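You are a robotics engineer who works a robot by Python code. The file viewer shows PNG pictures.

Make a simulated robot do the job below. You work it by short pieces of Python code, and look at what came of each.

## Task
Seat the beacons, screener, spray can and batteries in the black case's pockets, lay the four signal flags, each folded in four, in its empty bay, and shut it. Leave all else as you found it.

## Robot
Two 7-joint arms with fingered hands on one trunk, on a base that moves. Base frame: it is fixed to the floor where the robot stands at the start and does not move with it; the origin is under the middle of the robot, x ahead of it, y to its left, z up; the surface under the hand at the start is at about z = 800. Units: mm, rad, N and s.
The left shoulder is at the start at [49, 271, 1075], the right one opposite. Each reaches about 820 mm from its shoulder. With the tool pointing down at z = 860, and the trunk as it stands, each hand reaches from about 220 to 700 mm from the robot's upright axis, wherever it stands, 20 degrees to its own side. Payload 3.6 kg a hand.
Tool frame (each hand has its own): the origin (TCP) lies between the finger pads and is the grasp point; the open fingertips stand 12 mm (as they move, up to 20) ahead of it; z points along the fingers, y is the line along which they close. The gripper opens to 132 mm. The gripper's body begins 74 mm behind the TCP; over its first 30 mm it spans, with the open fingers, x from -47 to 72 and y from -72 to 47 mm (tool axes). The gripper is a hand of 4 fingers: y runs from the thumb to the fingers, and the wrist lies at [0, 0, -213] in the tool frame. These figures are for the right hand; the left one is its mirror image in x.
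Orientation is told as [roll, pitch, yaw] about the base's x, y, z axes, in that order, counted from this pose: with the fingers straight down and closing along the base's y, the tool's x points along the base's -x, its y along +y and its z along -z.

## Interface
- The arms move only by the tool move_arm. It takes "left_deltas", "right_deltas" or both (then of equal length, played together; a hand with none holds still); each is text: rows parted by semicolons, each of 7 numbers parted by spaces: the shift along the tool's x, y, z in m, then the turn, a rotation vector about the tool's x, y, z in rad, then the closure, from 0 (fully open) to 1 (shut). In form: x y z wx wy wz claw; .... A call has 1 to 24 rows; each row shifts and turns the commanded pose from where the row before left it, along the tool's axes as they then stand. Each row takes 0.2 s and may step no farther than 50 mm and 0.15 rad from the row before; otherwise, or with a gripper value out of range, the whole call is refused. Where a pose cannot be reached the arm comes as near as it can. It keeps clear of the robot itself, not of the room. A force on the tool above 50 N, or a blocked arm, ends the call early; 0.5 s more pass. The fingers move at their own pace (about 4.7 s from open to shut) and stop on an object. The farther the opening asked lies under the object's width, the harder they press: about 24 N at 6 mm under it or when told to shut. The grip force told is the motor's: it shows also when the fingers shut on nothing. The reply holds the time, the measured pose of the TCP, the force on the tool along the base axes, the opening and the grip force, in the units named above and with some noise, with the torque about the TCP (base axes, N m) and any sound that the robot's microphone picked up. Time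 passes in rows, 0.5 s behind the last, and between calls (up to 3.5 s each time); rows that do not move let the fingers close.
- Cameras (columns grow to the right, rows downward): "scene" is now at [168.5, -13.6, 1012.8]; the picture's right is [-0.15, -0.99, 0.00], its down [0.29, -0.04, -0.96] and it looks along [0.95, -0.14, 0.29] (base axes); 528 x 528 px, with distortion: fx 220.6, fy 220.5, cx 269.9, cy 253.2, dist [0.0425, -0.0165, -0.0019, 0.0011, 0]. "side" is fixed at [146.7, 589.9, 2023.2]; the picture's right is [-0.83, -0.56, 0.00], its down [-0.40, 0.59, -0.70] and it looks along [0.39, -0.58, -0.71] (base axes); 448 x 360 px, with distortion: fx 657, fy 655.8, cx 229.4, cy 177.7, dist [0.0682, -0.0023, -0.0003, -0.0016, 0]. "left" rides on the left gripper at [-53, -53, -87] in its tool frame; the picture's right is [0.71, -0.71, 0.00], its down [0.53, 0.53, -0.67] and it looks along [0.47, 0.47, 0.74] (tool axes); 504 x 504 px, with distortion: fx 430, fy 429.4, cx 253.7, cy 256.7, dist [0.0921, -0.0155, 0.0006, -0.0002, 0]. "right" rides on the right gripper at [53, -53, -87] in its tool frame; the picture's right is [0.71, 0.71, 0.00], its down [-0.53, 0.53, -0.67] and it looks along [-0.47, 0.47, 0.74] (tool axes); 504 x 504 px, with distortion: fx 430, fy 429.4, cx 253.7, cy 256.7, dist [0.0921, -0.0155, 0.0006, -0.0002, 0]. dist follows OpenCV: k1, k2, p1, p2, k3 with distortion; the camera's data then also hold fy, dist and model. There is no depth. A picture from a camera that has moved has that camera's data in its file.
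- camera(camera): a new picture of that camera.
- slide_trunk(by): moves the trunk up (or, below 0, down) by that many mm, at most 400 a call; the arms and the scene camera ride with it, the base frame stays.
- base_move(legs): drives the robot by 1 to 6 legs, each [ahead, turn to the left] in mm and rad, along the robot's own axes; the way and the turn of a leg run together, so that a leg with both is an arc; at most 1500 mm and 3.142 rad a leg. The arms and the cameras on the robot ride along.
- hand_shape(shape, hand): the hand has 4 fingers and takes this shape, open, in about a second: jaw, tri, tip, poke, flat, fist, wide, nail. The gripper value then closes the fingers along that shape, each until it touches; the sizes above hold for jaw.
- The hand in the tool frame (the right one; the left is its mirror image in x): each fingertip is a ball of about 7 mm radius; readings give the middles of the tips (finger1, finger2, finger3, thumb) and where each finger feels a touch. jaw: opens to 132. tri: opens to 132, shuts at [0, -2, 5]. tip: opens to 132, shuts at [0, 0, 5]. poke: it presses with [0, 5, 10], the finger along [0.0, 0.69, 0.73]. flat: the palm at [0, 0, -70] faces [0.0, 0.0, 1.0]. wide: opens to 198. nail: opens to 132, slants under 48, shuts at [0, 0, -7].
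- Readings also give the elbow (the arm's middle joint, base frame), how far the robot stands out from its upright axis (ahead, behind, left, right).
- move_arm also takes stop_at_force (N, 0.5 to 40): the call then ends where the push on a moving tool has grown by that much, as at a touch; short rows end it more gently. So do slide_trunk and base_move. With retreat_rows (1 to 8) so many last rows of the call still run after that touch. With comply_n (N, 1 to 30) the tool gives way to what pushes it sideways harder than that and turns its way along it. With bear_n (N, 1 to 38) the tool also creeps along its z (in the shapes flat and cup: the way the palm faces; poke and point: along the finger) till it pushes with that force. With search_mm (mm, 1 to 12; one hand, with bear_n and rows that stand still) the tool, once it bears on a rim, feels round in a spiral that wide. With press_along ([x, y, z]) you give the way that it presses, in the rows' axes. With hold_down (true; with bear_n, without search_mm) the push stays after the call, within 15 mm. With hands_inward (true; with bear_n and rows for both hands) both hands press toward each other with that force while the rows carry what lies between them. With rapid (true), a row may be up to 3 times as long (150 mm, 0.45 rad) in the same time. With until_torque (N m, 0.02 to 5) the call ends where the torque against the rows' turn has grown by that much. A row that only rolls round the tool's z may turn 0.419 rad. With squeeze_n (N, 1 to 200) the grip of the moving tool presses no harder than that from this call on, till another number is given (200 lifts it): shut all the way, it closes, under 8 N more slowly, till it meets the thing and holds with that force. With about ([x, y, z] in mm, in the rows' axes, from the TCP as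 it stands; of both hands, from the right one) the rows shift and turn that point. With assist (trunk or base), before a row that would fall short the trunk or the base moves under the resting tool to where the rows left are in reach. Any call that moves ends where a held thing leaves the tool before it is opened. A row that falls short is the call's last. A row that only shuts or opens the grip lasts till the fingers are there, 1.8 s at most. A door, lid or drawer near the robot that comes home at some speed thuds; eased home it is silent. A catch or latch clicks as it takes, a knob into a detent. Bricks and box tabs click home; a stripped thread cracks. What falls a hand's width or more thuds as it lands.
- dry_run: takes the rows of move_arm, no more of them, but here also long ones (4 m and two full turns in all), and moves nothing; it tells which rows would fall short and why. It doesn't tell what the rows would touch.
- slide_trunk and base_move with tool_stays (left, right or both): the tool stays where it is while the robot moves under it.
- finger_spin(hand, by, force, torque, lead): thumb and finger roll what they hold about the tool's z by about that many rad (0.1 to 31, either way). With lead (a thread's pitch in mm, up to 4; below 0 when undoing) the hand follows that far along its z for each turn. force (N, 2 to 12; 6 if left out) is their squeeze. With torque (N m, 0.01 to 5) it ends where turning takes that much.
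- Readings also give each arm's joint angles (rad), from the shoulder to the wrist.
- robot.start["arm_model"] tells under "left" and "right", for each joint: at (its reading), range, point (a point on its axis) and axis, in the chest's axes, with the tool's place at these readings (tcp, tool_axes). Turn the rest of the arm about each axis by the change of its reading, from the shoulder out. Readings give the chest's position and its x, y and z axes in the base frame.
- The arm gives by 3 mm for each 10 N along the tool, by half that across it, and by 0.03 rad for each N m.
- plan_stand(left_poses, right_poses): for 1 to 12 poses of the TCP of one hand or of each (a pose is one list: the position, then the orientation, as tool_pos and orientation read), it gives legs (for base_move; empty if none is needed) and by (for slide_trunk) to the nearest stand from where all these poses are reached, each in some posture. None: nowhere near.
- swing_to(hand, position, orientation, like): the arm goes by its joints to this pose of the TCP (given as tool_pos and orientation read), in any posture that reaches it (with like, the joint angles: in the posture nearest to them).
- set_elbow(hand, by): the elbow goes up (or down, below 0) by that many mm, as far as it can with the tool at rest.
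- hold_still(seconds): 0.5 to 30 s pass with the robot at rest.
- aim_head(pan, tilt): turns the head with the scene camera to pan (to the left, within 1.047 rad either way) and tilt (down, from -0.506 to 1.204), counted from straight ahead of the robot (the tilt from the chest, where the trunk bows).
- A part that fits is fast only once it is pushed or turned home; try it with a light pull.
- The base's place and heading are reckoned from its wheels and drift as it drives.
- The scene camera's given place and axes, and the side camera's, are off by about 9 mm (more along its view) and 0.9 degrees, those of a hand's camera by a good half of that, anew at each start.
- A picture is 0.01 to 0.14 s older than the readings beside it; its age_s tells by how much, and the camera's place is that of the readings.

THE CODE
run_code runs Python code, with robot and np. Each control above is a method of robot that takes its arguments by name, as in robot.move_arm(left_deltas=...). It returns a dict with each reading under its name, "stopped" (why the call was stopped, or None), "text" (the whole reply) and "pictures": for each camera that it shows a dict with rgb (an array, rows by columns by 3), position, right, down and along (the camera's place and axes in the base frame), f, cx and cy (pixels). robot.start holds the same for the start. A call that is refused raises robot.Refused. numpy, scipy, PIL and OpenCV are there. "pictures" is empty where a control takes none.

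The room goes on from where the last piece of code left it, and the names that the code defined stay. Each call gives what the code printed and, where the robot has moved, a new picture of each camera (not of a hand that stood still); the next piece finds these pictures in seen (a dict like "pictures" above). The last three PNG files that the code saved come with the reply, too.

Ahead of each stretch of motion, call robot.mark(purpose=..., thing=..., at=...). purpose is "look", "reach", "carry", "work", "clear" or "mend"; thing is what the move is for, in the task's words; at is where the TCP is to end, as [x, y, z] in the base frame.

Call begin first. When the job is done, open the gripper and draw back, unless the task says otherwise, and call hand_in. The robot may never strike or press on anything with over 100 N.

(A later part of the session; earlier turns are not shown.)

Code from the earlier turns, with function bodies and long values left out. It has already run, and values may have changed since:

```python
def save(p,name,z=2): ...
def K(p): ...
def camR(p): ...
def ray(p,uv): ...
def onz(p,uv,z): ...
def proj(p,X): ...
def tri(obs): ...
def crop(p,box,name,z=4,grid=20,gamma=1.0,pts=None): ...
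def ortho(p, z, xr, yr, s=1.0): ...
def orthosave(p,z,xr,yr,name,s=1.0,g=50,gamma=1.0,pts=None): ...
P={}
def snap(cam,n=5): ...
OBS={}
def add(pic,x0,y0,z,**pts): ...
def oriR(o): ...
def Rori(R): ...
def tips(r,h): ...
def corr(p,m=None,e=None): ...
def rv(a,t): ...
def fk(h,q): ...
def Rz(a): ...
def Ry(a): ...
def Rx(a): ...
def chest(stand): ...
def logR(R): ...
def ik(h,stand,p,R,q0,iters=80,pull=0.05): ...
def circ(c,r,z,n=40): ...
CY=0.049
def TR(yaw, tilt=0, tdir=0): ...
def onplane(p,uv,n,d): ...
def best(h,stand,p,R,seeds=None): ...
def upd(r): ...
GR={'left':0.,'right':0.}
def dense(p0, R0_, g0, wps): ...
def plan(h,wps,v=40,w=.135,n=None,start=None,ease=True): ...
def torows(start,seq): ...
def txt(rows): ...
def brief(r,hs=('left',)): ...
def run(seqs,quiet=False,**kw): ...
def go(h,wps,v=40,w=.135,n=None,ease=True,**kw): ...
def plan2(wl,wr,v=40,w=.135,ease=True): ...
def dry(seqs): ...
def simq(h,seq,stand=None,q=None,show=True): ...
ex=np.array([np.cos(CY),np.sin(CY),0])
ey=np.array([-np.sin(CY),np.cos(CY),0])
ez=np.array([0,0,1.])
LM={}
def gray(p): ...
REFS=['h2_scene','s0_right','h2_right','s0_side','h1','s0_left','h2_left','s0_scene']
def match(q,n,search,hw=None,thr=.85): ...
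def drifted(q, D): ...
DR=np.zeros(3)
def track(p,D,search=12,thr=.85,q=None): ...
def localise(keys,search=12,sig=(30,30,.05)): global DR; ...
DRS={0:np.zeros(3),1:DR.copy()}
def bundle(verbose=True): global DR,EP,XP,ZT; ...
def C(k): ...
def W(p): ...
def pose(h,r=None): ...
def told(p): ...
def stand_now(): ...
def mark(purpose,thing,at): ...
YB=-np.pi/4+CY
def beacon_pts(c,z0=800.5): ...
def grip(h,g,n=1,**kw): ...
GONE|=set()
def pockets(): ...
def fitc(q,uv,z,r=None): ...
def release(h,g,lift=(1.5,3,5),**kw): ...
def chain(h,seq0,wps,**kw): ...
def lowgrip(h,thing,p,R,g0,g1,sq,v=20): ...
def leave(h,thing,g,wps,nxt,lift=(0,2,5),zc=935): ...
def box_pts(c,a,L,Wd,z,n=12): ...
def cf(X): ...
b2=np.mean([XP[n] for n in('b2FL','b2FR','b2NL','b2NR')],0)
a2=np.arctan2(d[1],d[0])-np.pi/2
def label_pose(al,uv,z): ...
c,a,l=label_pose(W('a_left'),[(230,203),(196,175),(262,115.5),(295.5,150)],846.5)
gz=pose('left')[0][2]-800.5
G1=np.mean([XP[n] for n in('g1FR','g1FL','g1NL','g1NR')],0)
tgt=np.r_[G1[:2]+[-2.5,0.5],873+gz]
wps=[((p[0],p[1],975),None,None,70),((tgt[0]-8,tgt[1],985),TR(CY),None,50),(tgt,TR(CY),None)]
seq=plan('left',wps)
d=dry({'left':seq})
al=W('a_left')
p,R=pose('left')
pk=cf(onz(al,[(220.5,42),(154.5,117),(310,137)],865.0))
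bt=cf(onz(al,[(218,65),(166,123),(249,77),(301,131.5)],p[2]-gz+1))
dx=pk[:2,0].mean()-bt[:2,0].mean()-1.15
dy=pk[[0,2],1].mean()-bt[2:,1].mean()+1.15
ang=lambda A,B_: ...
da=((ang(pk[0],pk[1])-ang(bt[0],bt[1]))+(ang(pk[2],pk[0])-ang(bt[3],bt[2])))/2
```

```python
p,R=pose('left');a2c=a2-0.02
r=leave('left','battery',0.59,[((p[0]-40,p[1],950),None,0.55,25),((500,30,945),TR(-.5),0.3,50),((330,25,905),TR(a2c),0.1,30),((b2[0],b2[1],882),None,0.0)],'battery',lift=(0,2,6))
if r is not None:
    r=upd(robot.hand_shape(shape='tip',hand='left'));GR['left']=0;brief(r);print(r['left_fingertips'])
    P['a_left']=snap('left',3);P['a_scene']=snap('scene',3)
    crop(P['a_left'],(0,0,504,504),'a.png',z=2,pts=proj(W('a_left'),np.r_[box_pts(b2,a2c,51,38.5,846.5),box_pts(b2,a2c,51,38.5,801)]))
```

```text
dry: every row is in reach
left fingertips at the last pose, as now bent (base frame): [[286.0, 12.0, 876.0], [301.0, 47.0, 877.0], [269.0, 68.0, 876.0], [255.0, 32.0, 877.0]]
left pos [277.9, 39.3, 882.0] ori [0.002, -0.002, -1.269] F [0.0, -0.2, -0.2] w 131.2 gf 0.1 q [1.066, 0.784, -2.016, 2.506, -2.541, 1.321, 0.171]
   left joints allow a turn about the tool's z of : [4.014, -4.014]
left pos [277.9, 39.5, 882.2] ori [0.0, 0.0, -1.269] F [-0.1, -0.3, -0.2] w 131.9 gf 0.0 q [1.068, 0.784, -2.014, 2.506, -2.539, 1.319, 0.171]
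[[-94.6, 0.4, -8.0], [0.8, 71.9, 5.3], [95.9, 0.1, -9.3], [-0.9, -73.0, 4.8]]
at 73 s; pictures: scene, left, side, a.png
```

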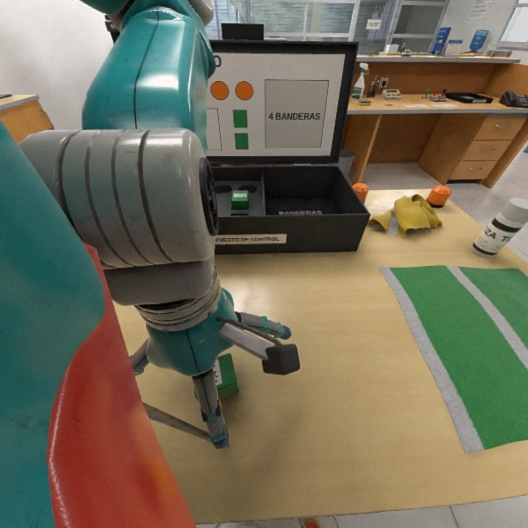

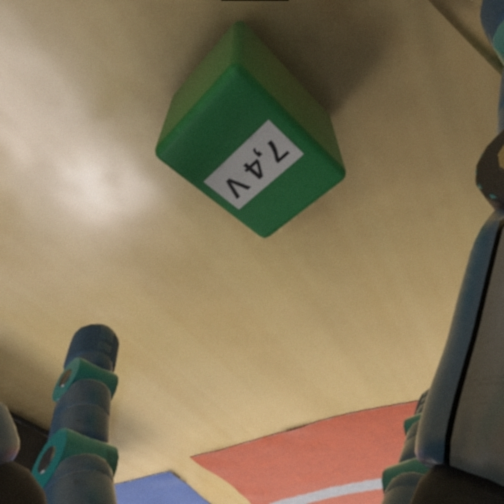

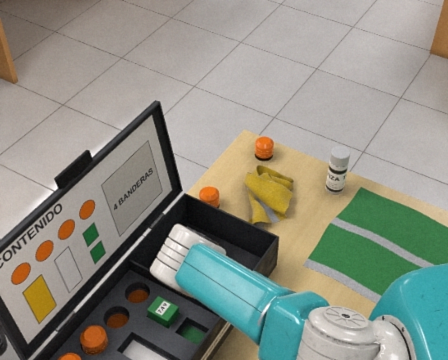

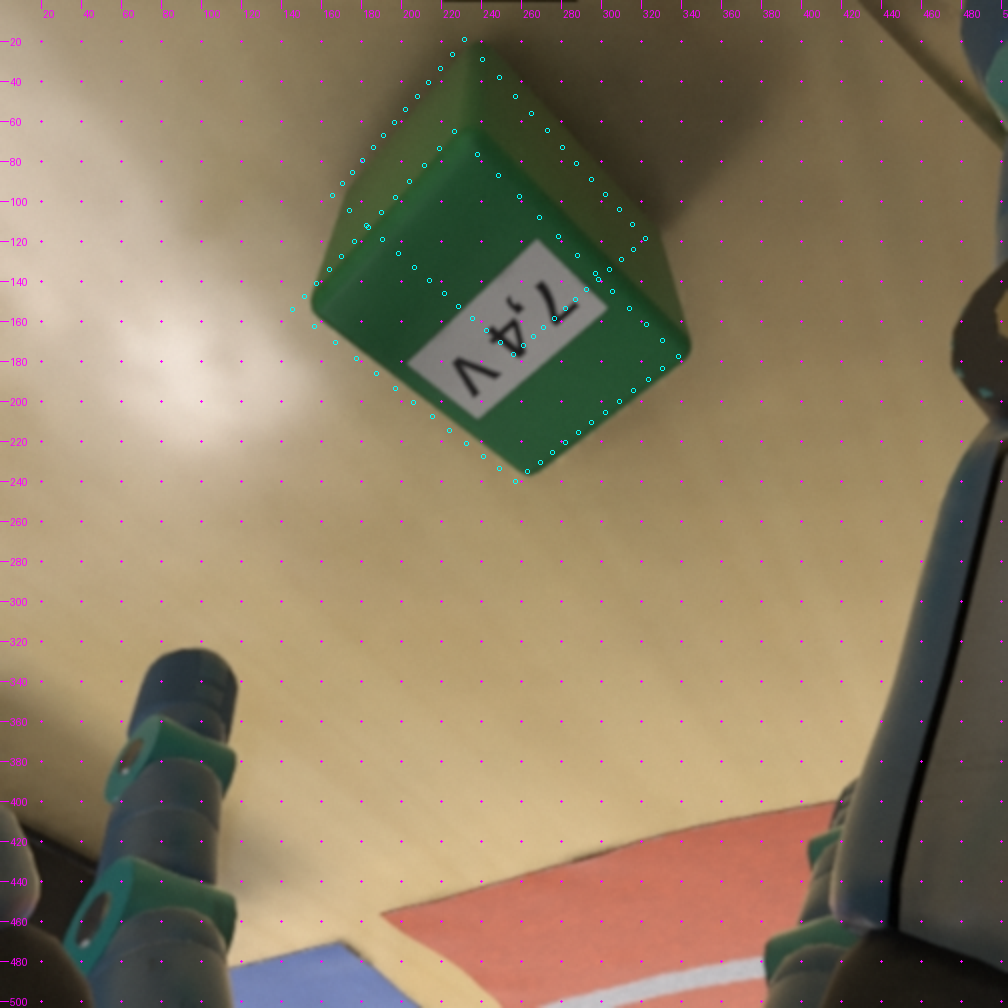

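```python
c,a,l=label_pose(W('a_left'),[(237.5,208.5),(202.5,180.5),(267.5,118.5),(303,153)],846.5);print(c,np.degrees(a)-90,l)
mark('reach','battery',(c[0],c[1],845))
run({'left':plan('left',[((c[0],c[1],844.5),TR(a-np.pi/2),0.3)],v=12)},quiet=True)
r=grip('left',0.85,2,squeeze_n=18)
gz=pose('left')[0][2]-800.5;print('grip height',gz,pose('left')[0])
P['a_left']=snap('left',3);p,R=pose('left')
crop(P['a_left'],(0,0,504,504),'a.png',z=2,pts=proj(W('a_left'),np.r_[box_pts(p,Rori(R)[2],51,38.5,846.5),box_pts(p,Rori(R)[2],51,38.5,801)]))
tgt=np.r_[np.array([663.7,48.3])-70.5*ex[:2],873+gz]
wps=[((p[0]+5,p[1]-3,875),None,None,20),((430,20,965),TR(-.5),None,50),((tgt[0]-5,tgt[1],980),TR(CY),None,45),(tgt,TR(CY),None)]
seq=plan('left',wps);d=dry({'left':seq})
```

```text
[275.852  45.052 846.5  ] -71.46051825942679 30.643556722448427
left pos [276.1, 40.8, 843.7] ori [0.0, 0.0, -1.271] F [0.0, -0.4, -0.1] w 35.0 gf 18.0 q [1.004, 0.744, -2.056, 2.388, -2.609, 1.262, 0.157]
   left_mean force : [-0.12, -0.3, -0.03]
   left_touch : [None, [0.0, 18.5, 5.8], None, [0.1, -22.0, 5.2]]
   right_mean force : [0.08, 0.05, 0.01]
   left joints allow a turn about the tool's z of : [3.84, -3.84]
tips [[-83.1, -0.2, -0.5], [0.9, 21.5, 5.1], [85.2, 0.2, 0.3], [-0.6, -26.1, 5.1]]
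grip height 43.200000000000045 [276.089  45.312 843.7  ]
dry: every row is in reach
left fingertips at the last pose, as now bent (base frame): [[676.0, 39.0, 917.0], [593.0, 57.0, 912.0], [508.0, 33.0, 916.0], [594.0, 10.0, 912.0]]
at 76 s; pictures: scene, left, side, a.png
```

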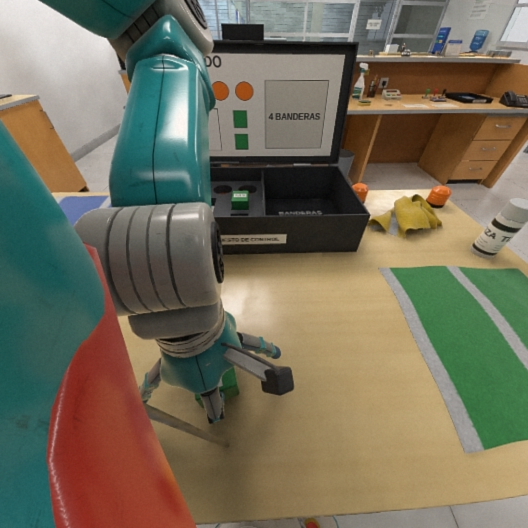

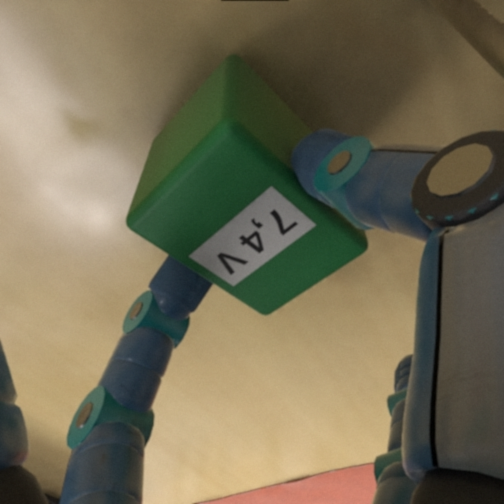

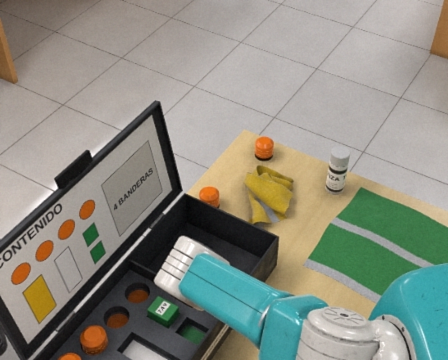

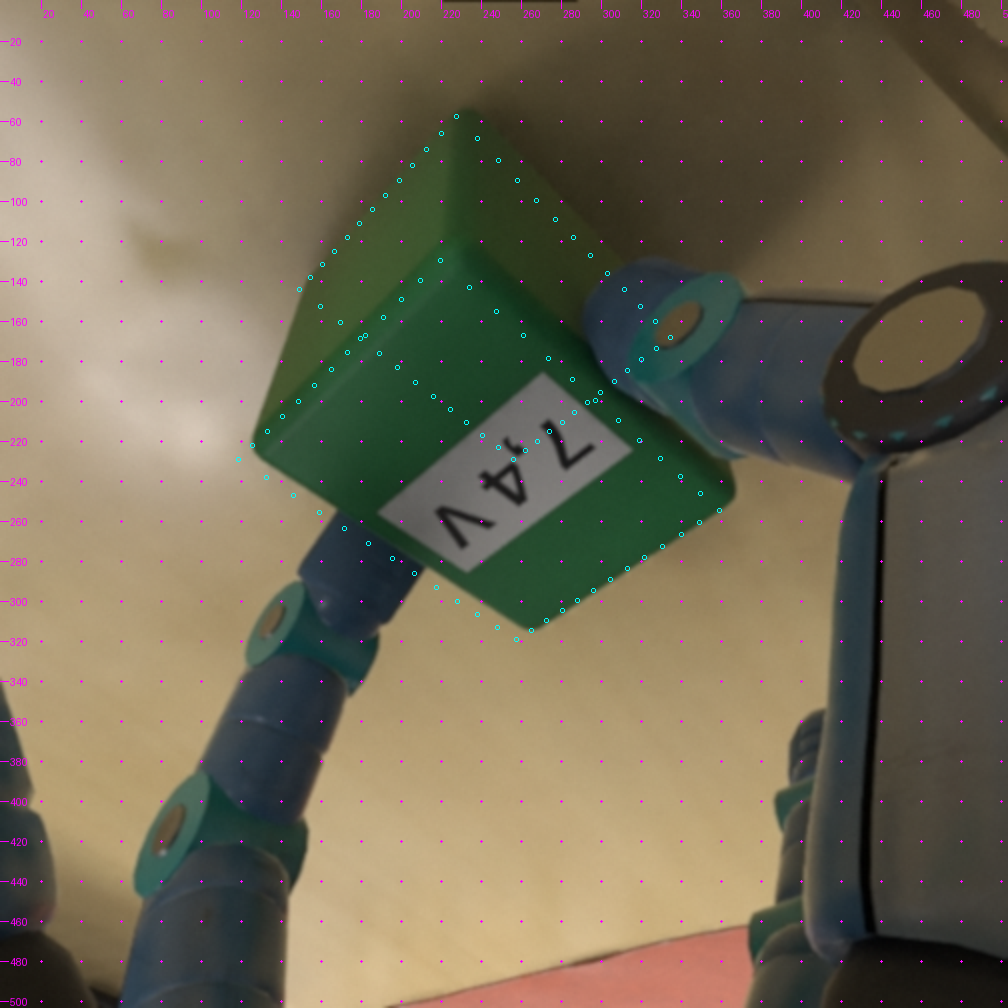

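```python
tgt=np.r_[np.array([663.7,48.3])-70.5*ex[:2]+2.3*ey[:2],873+gz]
wps=[((p[0]+5,p[1]-3,875),None,None,20),((430,20,965),TR(-.5),None,50),((tgt[0]-5,tgt[1],980),TR(CY),None,45),(tgt,TR(CY),None)]
mark('carry','battery',tgt-[0,0,19])
r=go('left',wps,v=36)
P['a_left']=snap('left',3);P['a_scene']=snap('scene',3)
p,R=pose('left');print(p,Rori(R),r['left_fingertips'])
crop(P['a_left'],(100,0,400,330),'a.png',z=4,grid=10,gamma=.5,pts=proj(W('a_left'),np.r_[box_pts(p-2.3*ey,CY,53.5,41.5,865.2),box_pts(p-2.3*ey,CY,51,38.5,p[2]-gz)]))
```

```text
left pos [593.2, 38.5, 916.6] ori [0.002, -0.004, 0.037] F [-0.1, -0.3, -1.6] w 35.3 gf 17.9 q [1.447, 1.41, -2.166, 1.909, -1.642, 0.712, 0.072]
   left_touch : [None, [-0.4, 18.0, 5.4], None, [0.7, -22.4, 5.3]]
   left joints allow a turn about the tool's z of : [2.967, -2.967]
[593.18   48.669 916.6  ] [ 0.002 -0.004  0.055] [[-75.6, -0.1, 4.2], [0.3, 21.6, 4.6], [78.4, 0.4, 2.7], [-0.7, -24.6, 5.4]]
at 80 s; pictures: scene, left, side, a.png
```

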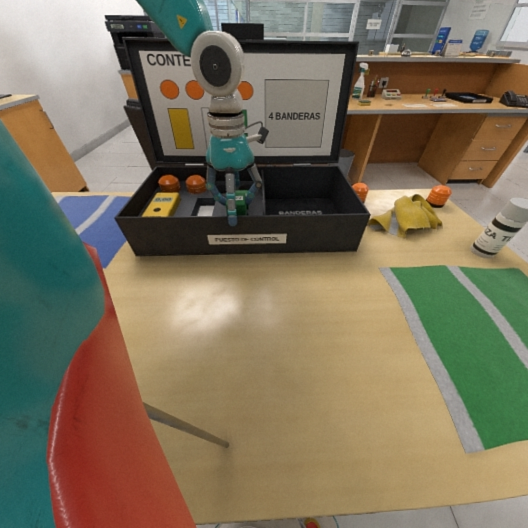

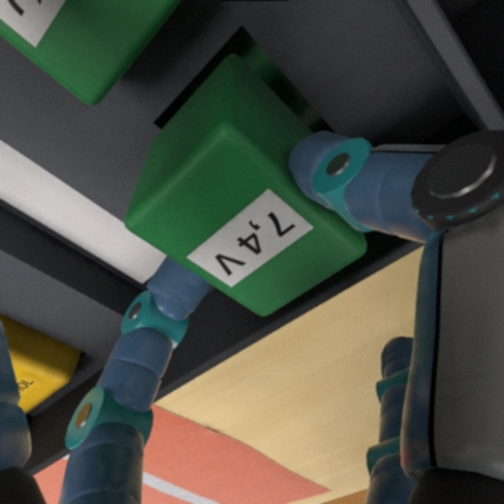

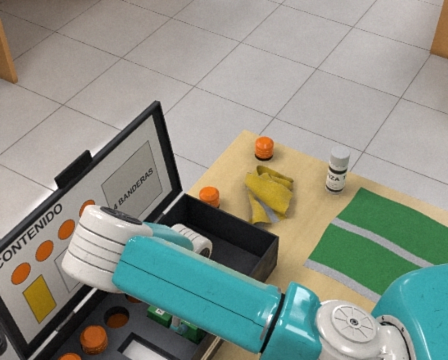

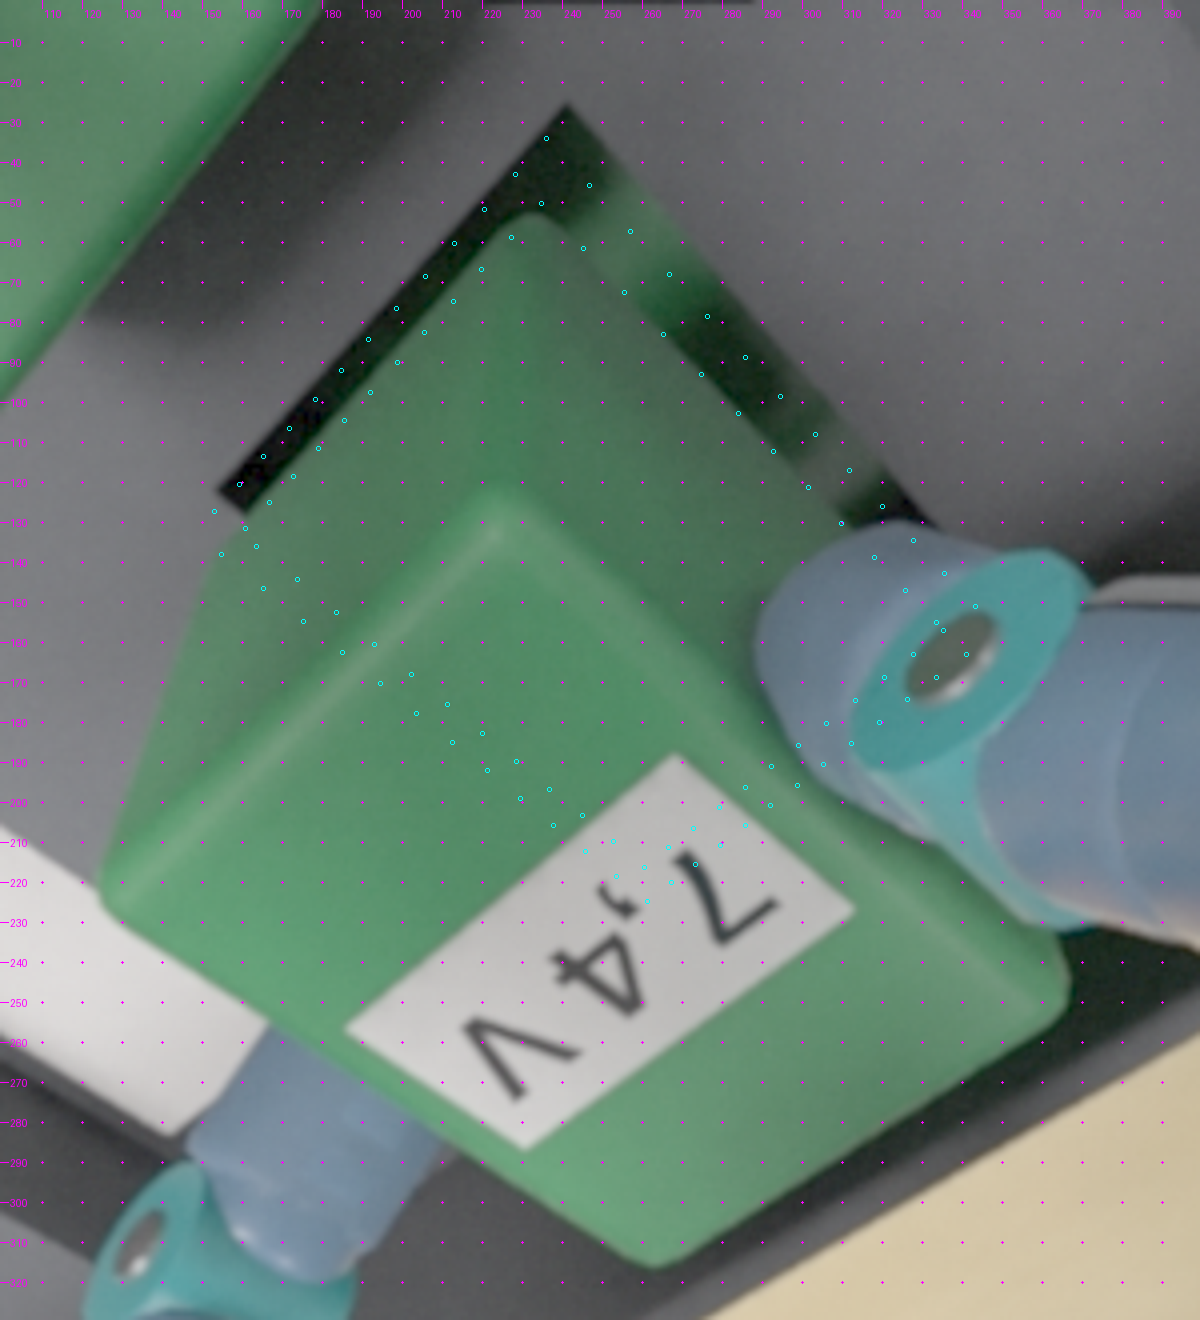

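```python
al=W('a_left');p,R=pose('left')
pk=cf(onz(al,[(241,25),(153.5,122),(334,132)],865.0));bt=cf(onz(al,[(225,57),(161,128),(243,58),(313,131)],p[2]-gz+1))
print(pk,bt)
dx=pk[:2,0].mean()-bt[:2,0].mean()-1.15;dy=pk[[0,2],1].mean()-bt[2:,1].mean()+1.15
da=((ang(pk[0],pk[1])-ang(bt[0],bt[1]))+(ang(pk[2],pk[0])-ang(bt[3],bt[2])))/2
print(dx,dy,da)
if abs(dx)<4 and abs(dy)<4 and abs(da)<.05:
    t=p+dx*ex+dy*ey;R2=Rz(da)@R
    r=go('left',[(t+[0,0,-3],R2,None,0),((t[0],t[1],900.5),None,None)],v=4,stop_at_force=3)
    print(pose('left')[0],pose('left')[0][2]-gz,r['left_wrist_torque'],r['left_fingertips'])
```

```text
[[ 27.38 -25.77]
 [ 27.79  16.91]
 [-18.64 -25.09]] [[ 26.5  -18.48]
 [ 26.41  12.15]
 [ 22.67 -22.01]
 [ -8.95 -22.37]]
-0.019999999999997353 -2.0899999999999985 -0.019352090614621044
left pos [593.0, 36.5, 900.5] ori [0.003, -0.002, 0.021] F [-0.1, -0.4, -1.6] w 35.3 gf 17.7 q [1.408, 1.37, -2.161, 1.873, -1.655, 0.682, 0.073]
   left_touch : [None, [-0.2, 18.4, 4.6], None, [0.4, -22.2, 4.8]]
   left joints allow a turn about the tool's z of : [2.967, -2.967]
[593.016  46.666 900.5  ] 857.3 [0.06, -0.02, 0.0] [[-74.5, 0.0, 4.5], [0.3, 21.6, 4.6], [76.9, 0.5, 2.8], [-0.7, -24.6, 5.4]]
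at 81 s; pictures: scene, left, side
```

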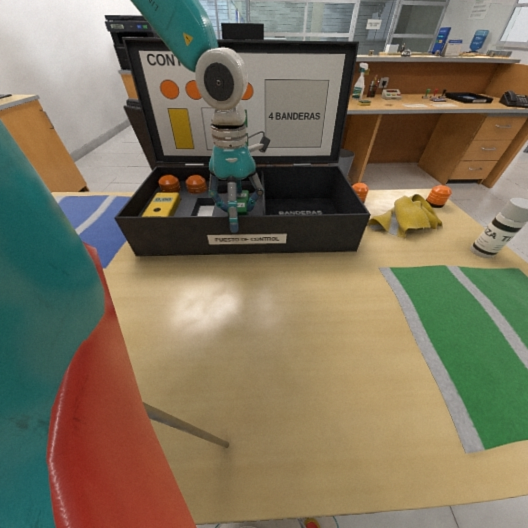

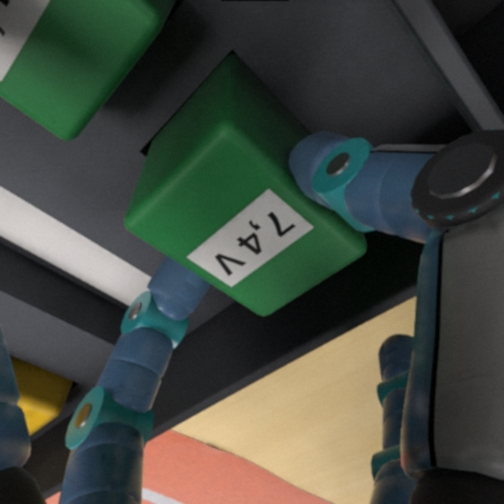

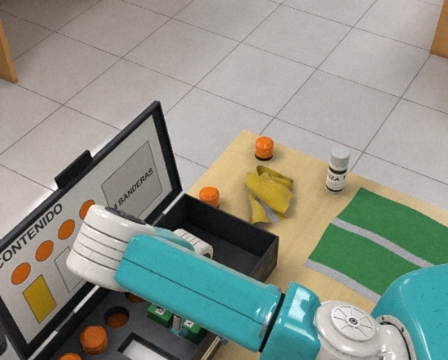

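```python
p,R=pose('left')
mark('clear','battery',(520,60,1030))
seq=chain('left',release('left',0.6,(0,0,0,3)),[((p[0],p[1],960),None,0.5,30),((520,60,1030),TR(-.3),0.1)])
r=run({'left':seq})
P['a_left']=snap('left',3);P['a_scene']=snap('scene',3);P['a_side']=snap('side',3)
crop(P['a_side'],(60,250,260,360),'a.png',z=6,gamma=.7,pts=proj(W('a_side'),np.r_[box_pts(G1,CY,51,39,889.5),box_pts(G1-70.5*ex,CY,51,39,889.5)]))
# can grasp test from the next stand
def canR(phi,alpha=0):
    return Rz(phi)@Ry(-(np.pi/2-alpha))@TR(-np.pi/4)
for stn in [(75,-290,-1.35,1290),(75,-290,-1.35,1200),(70,-250,-1.5,1200),(60,-330,-1.2,1200)]:
    c,Rc=chest(stn);sh=c+Rc@np.array([19,283,1]);print(stn,sh.round(0),{k:int(np.linalg.norm(np.array(v)+[0,0,213]-sh)) for k,v in dict(far=(775,-527,843),case=(790,-298,843),p3=(741,103,887),w=(626,136,880)).items()})
    for phi in(-.3,-.6,-.9,-1.2):
        sc_,q,e,a,pts=best('left',stn,(569,-530,875),canR(phi));print('  ',phi,round(sc_,2),q.round(2),pts[3].round(0))
print(canR(0))
```

```text
left pos [520.6, 51.5, 1030.5] ori [0.0, -0.004, -0.321] F [-0.1, -0.2, -0.2] w 114.8 gf 0.0 q [1.709, 1.696, -2.112, 2.334, -1.653, 1.019, -0.134]
   left joints allow a turn about the tool's z of : [2.793, -3.142]
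(75, -290, -1.35, 1290) [ 356. -249. 1291.] {'far': 555, 'case': 496, 'p3': 555, 'w': 510}
   -0.3 0.49 [-0.23  0.09 -0.28  1.54  1.51  1.28 -0.49] [ 363. -198.  982.]
   -0.6 0.65 [-0.36  0.24 -0.33  1.64  1.49  1.04 -0.39] [ 397. -147.  997.]
   -0.9 0.75 [-0.4   0.49 -0.42  1.69  1.46  0.89 -0.19] [ 460. -117. 1026.]
   -1.2 0.8 [-0.36  0.79 -0.61  1.66  1.38  0.88  0.11] [ 538. -122. 1069.]
(75, -290, -1.35, 1200) [ 357. -255. 1200.] {'far': 519, 'case': 458, 'p3': 534, 'w': 486}
   -0.3 0.5 [-0.28  0.1  -0.27  1.92  1.6   1.26 -0.81] [ 362. -178.  897.]
   -0.6 0.49 [-0.46  0.12 -0.19  2.02  1.59  0.84 -0.74] [ 354. -126.  914.]
   -0.9 0.45 [-0.53  0.44 -0.25  2.06  1.66  0.73 -0.54] [440. -83. 950.]
   -1.2 0.49 [-0.61  0.28  0.06  2.02  0.6   0.16  0.52] [393. -69. 948.]
(70, -250, -1.5, 1200) [ 354. -257. 1200.] {'far': 520, 'case': 460, 'p3': 538, 'w': 490}
   -0.3 0.49 [-0.3   0.09 -0.15  1.92  1.63  1.29 -0.81] [ 369. -178.  897.]
   -0.6 0.49 [-0.47  0.12 -0.1   2.02  1.63  0.91 -0.73] [ 373. -124.  916.]
   -0.9 0.45 [-0.57  0.47 -0.2   2.06  1.71  0.84 -0.51] [469. -88. 960.]
   -1.2 0.49 [-0.65  0.2   0.17  2.02  0.61  0.17  0.51] [394. -69. 949.]
(60, -330, -1.2, 1200) [ 334. -253. 1200.] {'far': 539, 'case': 480, 'p3': 550, 'w': 498}
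   -0.3 0.53 [-0.26  0.13 -0.32  1.91  1.62  1.17 -0.82] [ 336. -180.  896.]
   -0.6 0.5 [-0.4   0.23 -0.27  2.01  1.66  0.82 -0.74] [ 347. -127.  913.]
   -0.9 0.48 [-0.47  0.45 -0.25  2.04  1.65  0.59 -0.52] [400. -84. 944.]
   -1.2 0.53 [-0.53  0.42 -0.03  1.99  0.61  0.17  0.57] [390. -71. 950.]
[[-0.     0.     1.   ]
 [ 0.707  0.707  0.   ]
 [-0.707  0.707 -0.   ]]
at 85 s; pictures: scene, left, side, a.png
```

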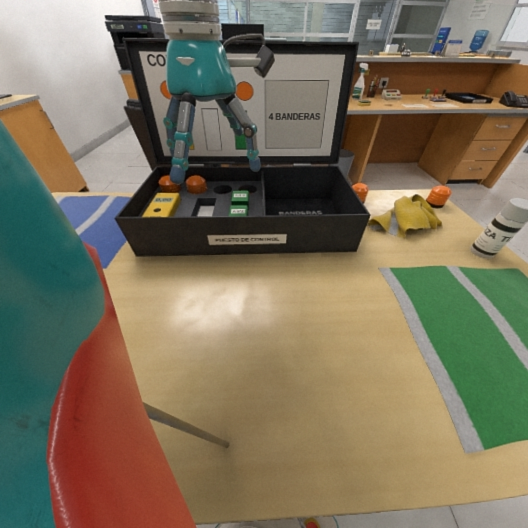

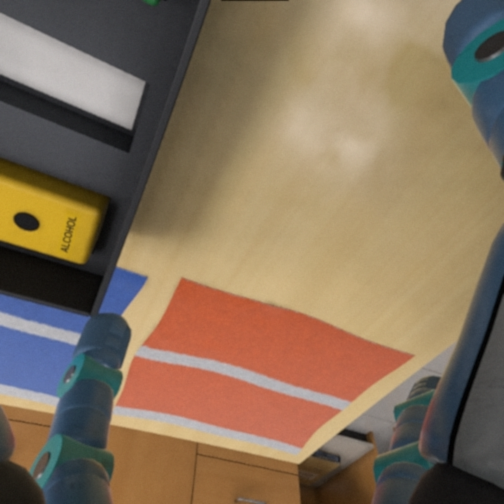

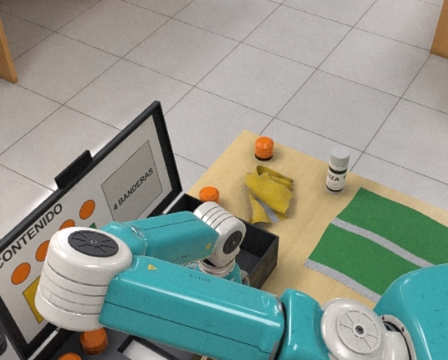

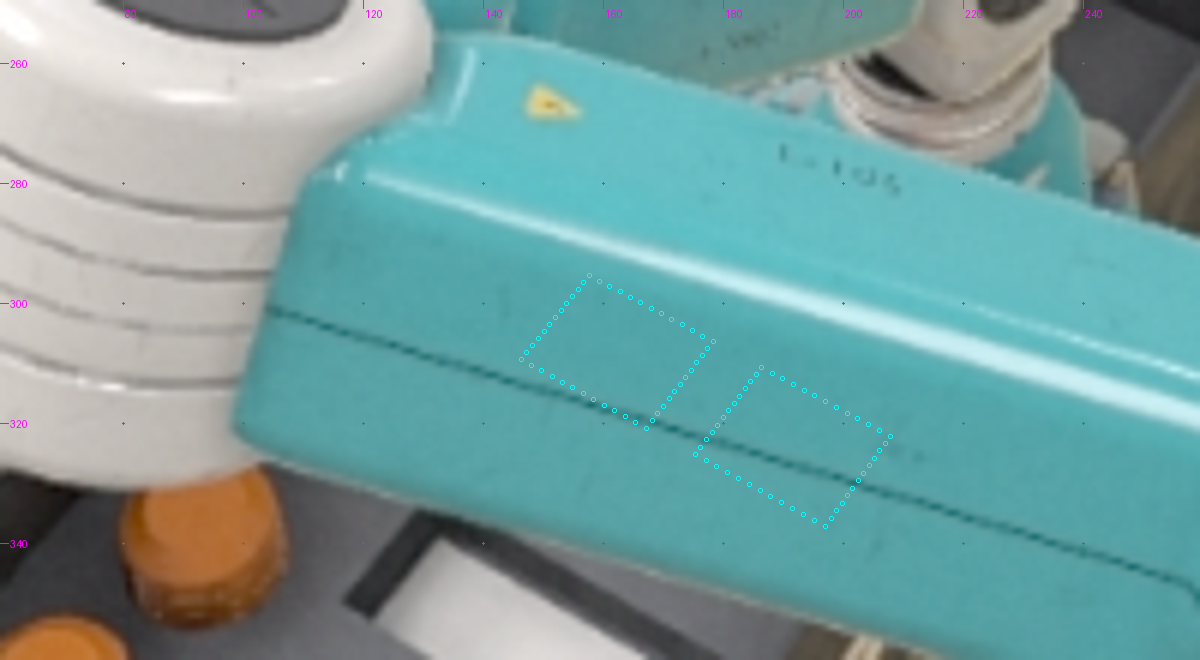

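```python
crop(P['a_scene'],(130,160,280,230),'a.png',z=9,gamma=.7,pts=proj(W('a_scene'),np.r_[box_pts(G1,CY,51,39,889.5,3),box_pts(G1-70.5*ex,CY,51,39,889.5,3),box_pts((621.6,226),CY,125,55,883.7,4)]))
crop(P['a_left'],(0,0,250,330),'b.png',z=4,gamma=.6,pts=proj(W('a_left'),box_pts((626,133),CY,130.4,47,865.6)))
GONE|={'b1a','b1b','b1c','b1d','b2FL','b2FR','b2NR','b2NL','dFL','dFR','dNR','dNL','btn','p1','p2','g1FR','g1FL','g1NL','g1NR','g2FR','g2FL','sFR','sFL'}
```

```text
at 85 s; pictures: a.png, b.png
```

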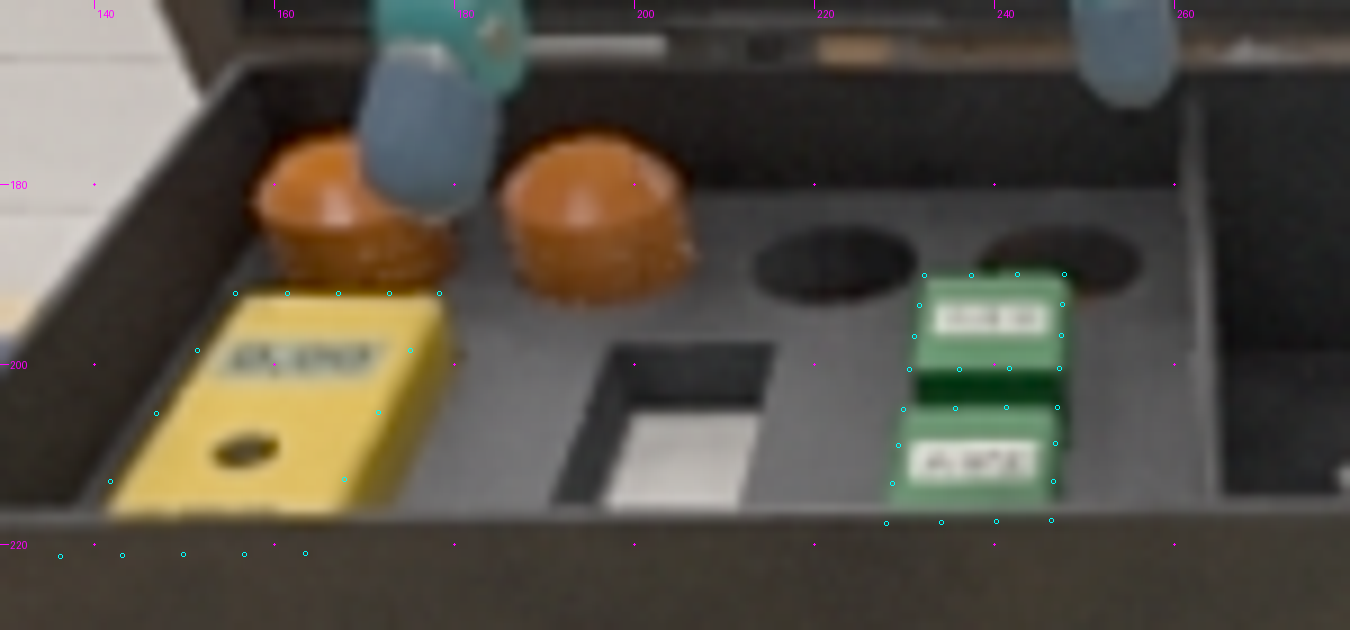

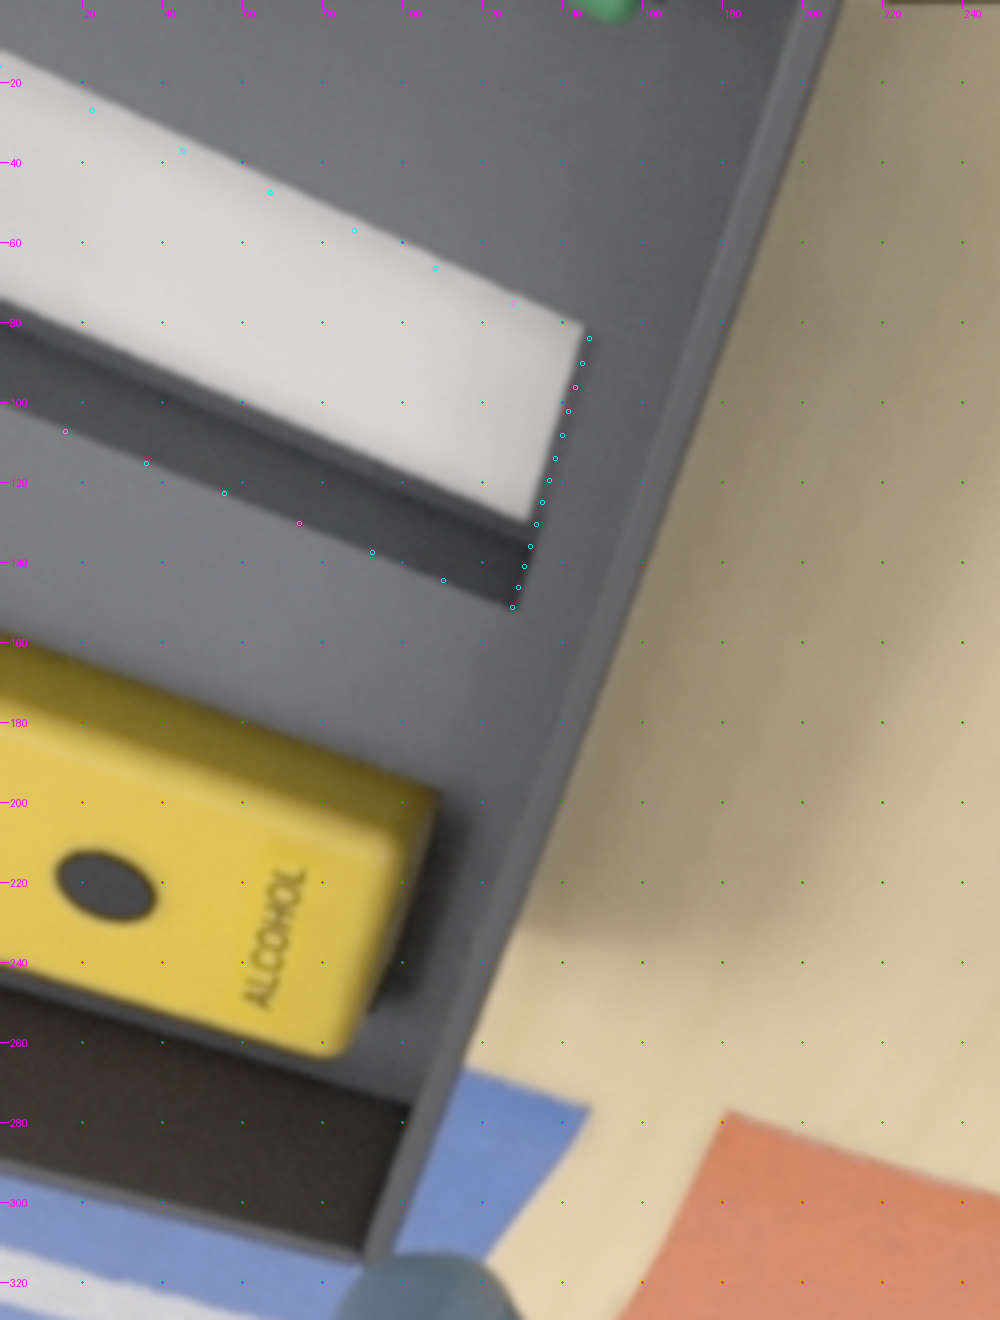

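```python
def tp(p,R): return [float(v) for v in np.r_[told(p),Rori(Rz(-DR[2])@R)]]
def legs_end(legs,s=None):
    x,y,th=(s or stand_now())[:3]
    for d,a in legs:
        if abs(a)<1e-6: x+=d*np.cos(th);y+=d*np.sin(th)
        else: x+=d/a*(np.sin(th+a)-np.sin(th));y-=d/a*(np.cos(th+a)-np.cos(th))
        th+=a
    return round(x),round(y),round(th,2)
def ask(**kw):
    r=robot.plan_stand(**kw);print(r['text'].replace('\n',' '),'->',legs_end(r['legs']) if r.get('legs') is not None else None)
ask(left_poses=[tp((775,-527,843),TR(YB)),tp((741,103,887),TR(YB)),tp((569,-530,875),canR(-.9))])
ask(left_poses=[tp((210,-265,810),TR(0)),tp((510,-270,810),TR(0))],right_poses=[tp((215,-565,810),TR(0)),tp((510,-565,810),TR(0))])
ask(left_poses=[tp((154,592,810),TR(0)),tp((454,606,810),TR(0))],right_poses=[tp((170,296,810),TR(0)),tp((470,307,810),TR(0))])
ask(left_poses=[tp((496,619,810),TR(0))],right_poses=[tp((501,320,810),TR(0))])
ask(right_poses=[tp((700,-560,810),TR(0)),tp((200,-560,810),TR(0))])
```

```text
legs: [[0.0, -0.588], [270.4, 0.0], [0.0, 0.326]] by: -200.0 -> (67, -246, np.float64(-1.1))
legs: [[0.0, -0.464], [167.7, 0.0], [0.0, 0.988]] by: -200.0 -> (73, -140, np.float64(-0.32))
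legs: [[0.0, -0.588], [-270.4, 0.0], [0.0, 1.635]] by: -100.0 -> (-10, 289, np.float64(0.21))
legs: [[0.0, -1.19], [-807.8, 0.0], [0.0, 1.19]] by: 0.0 -> (387, 746, np.float64(-0.84))
legs: [[0.0, -0.464], [167.7, 0.0], [0.0, 2.035]] by: -200.0 -> (73, -140, np.float64(0.73))
at 85 s; pictures: scene, side
```

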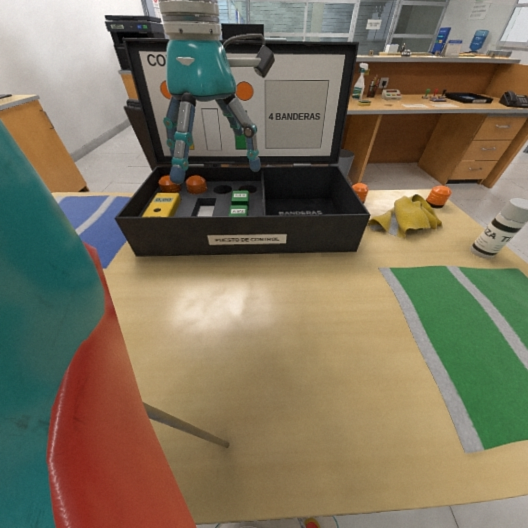

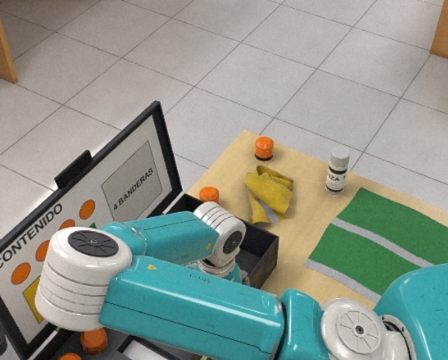

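```python
mark('reach','spray can',(530,-540,1030))
r=upd(robot.hand_shape(shape='jaw',hand='left'));GR['left']=0
r=upd(robot.base_move(legs=[[0,-0.58]]));print(r['stopped'],np.round(stand_now(),3))
x,y,th,_=stand_now()
# finish at about x=75 with the shoulder at y=-245
d=(y+262)/-np.sin(th);xe=x+d*np.cos(th);print(d,xe)
turn=0 if xe<85 else -2*(xe-80)/d
print(turn,legs_end([[d,turn]]))
if not r['stopped'] and abs(turn)<.3 and 150<d<350:
    r=upd(robot.base_move(legs=[[float(d),float(turn)]]));print(r['stopped'],np.round(stand_now(),3),pose('left')[0])
    r=upd(robot.aim_head(pan=1.04,tilt=0.7))
```

```text
None [  46.397   20.41    -1.427 1288.7  ]
285.3485253144703 87.24313274318868
-0.05076691905245585 (80, -263, np.float64(-1.48))
None [  80.647 -267.925   -1.482 1289.   ] [ 501.854 -528.052 1031.   ]
at 92 s; pictures: scene, right, left, side
```

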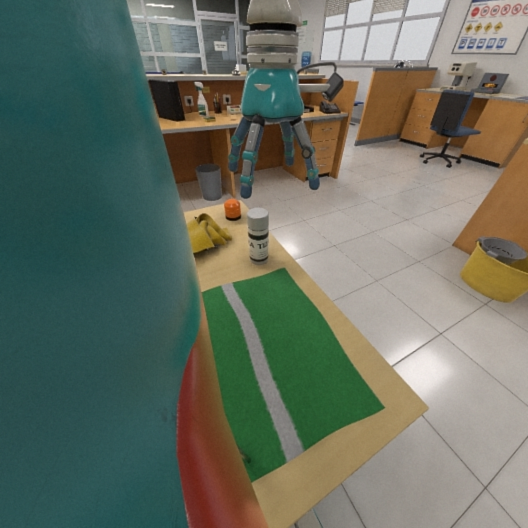

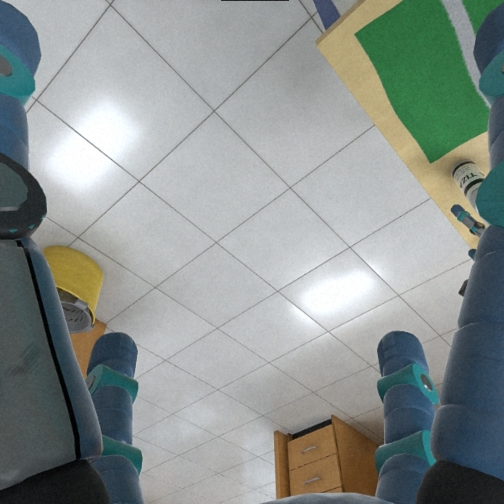

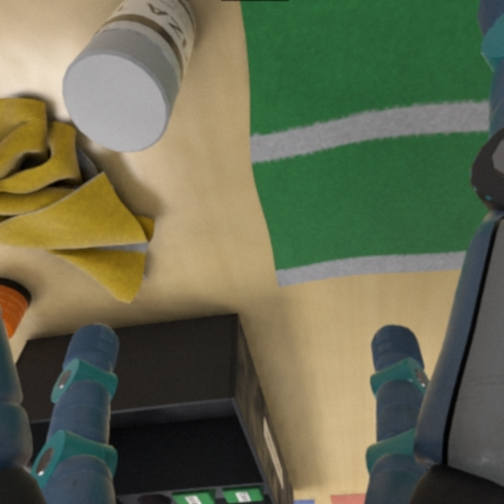

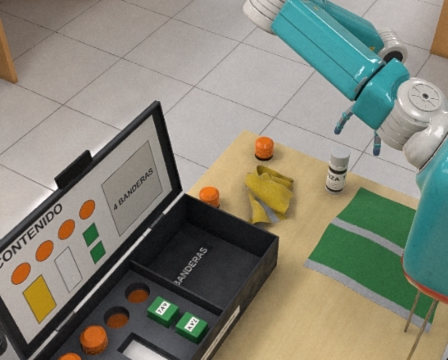

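```python
CUR=2;DRS[2]=DR.copy()
for k in ['scene','left','right','side']: P['t2_'+k]=snap(k,5);P['t2_'+k]['st']=2
add('t1_right',60,0,3,grFR=(216,491),gsR=(408,490),gsL=(443,490),tFR=(301,871),canT=(268,665),bfarT=(343,817),bcaseT=(637,817),FRT=(733,617),FRB=(717,531))
add('t1_scene',0,0,3,grFR=(1555,806),gsL=(1337,799),gsR=(1375,800),bfarT=(1328,567),bcaseT=(1080,556))
add('s0_side',290,130,10,grFR=(711,568),canT=(505,215))
add('s0_side',180,110,5,gsR=(778,533),gsL=(751,566),tFR=(323,99),bfarT=(421,155),bcaseT=(147,405))
for n in ['grFR','gsR','gsL','tFR','canT','bfarT','bcaseT']:
    XP[n],e=tri([(C(k),uv) for k,uv in OBS[n].items()]);print(n,XP[n].round(1),np.round(e,1));LM[n]=ez
REFS+=['t1_right','t1_scene']
allX=np.array([XP[n] for n in XP])
crop(P['t2_left'],(0,0,504,504),'a.png',z=3,gamma=.8,pts=proj(W('t2_left'),allX))
crop(P['t2_scene'],(170,170,450,480),'b.png',z=4,gamma=.8,pts=proj(W('t2_scene'),allX))
crop(P['t2_right'],(290,0,504,260),'c.png',z=4,gamma=.8,pts=proj(W('t2_right'),allX))
```

```text
grFR [ 511.  -570.1  802.1] [0.8 0.8 0.3]
gsR [ 516.7 -442.6  802.6] [0.5 1.2 1.1]
gsL [ 519.5 -419.1  799.6] [0.1 0.8 0.9]
tFR [ 881.9 -592.4  796.8] [0. 0.]
canT [ 564.5 -525.9  930. ] [1.7 1.7]
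bfarT [ 777.9 -528.9  851. ] [6.  2.4 3.8]
bcaseT [ 791.6 -297.   853.9] [7.2 4.6 3.3]
at 92 s; pictures: a.png, b.png, c.png
```

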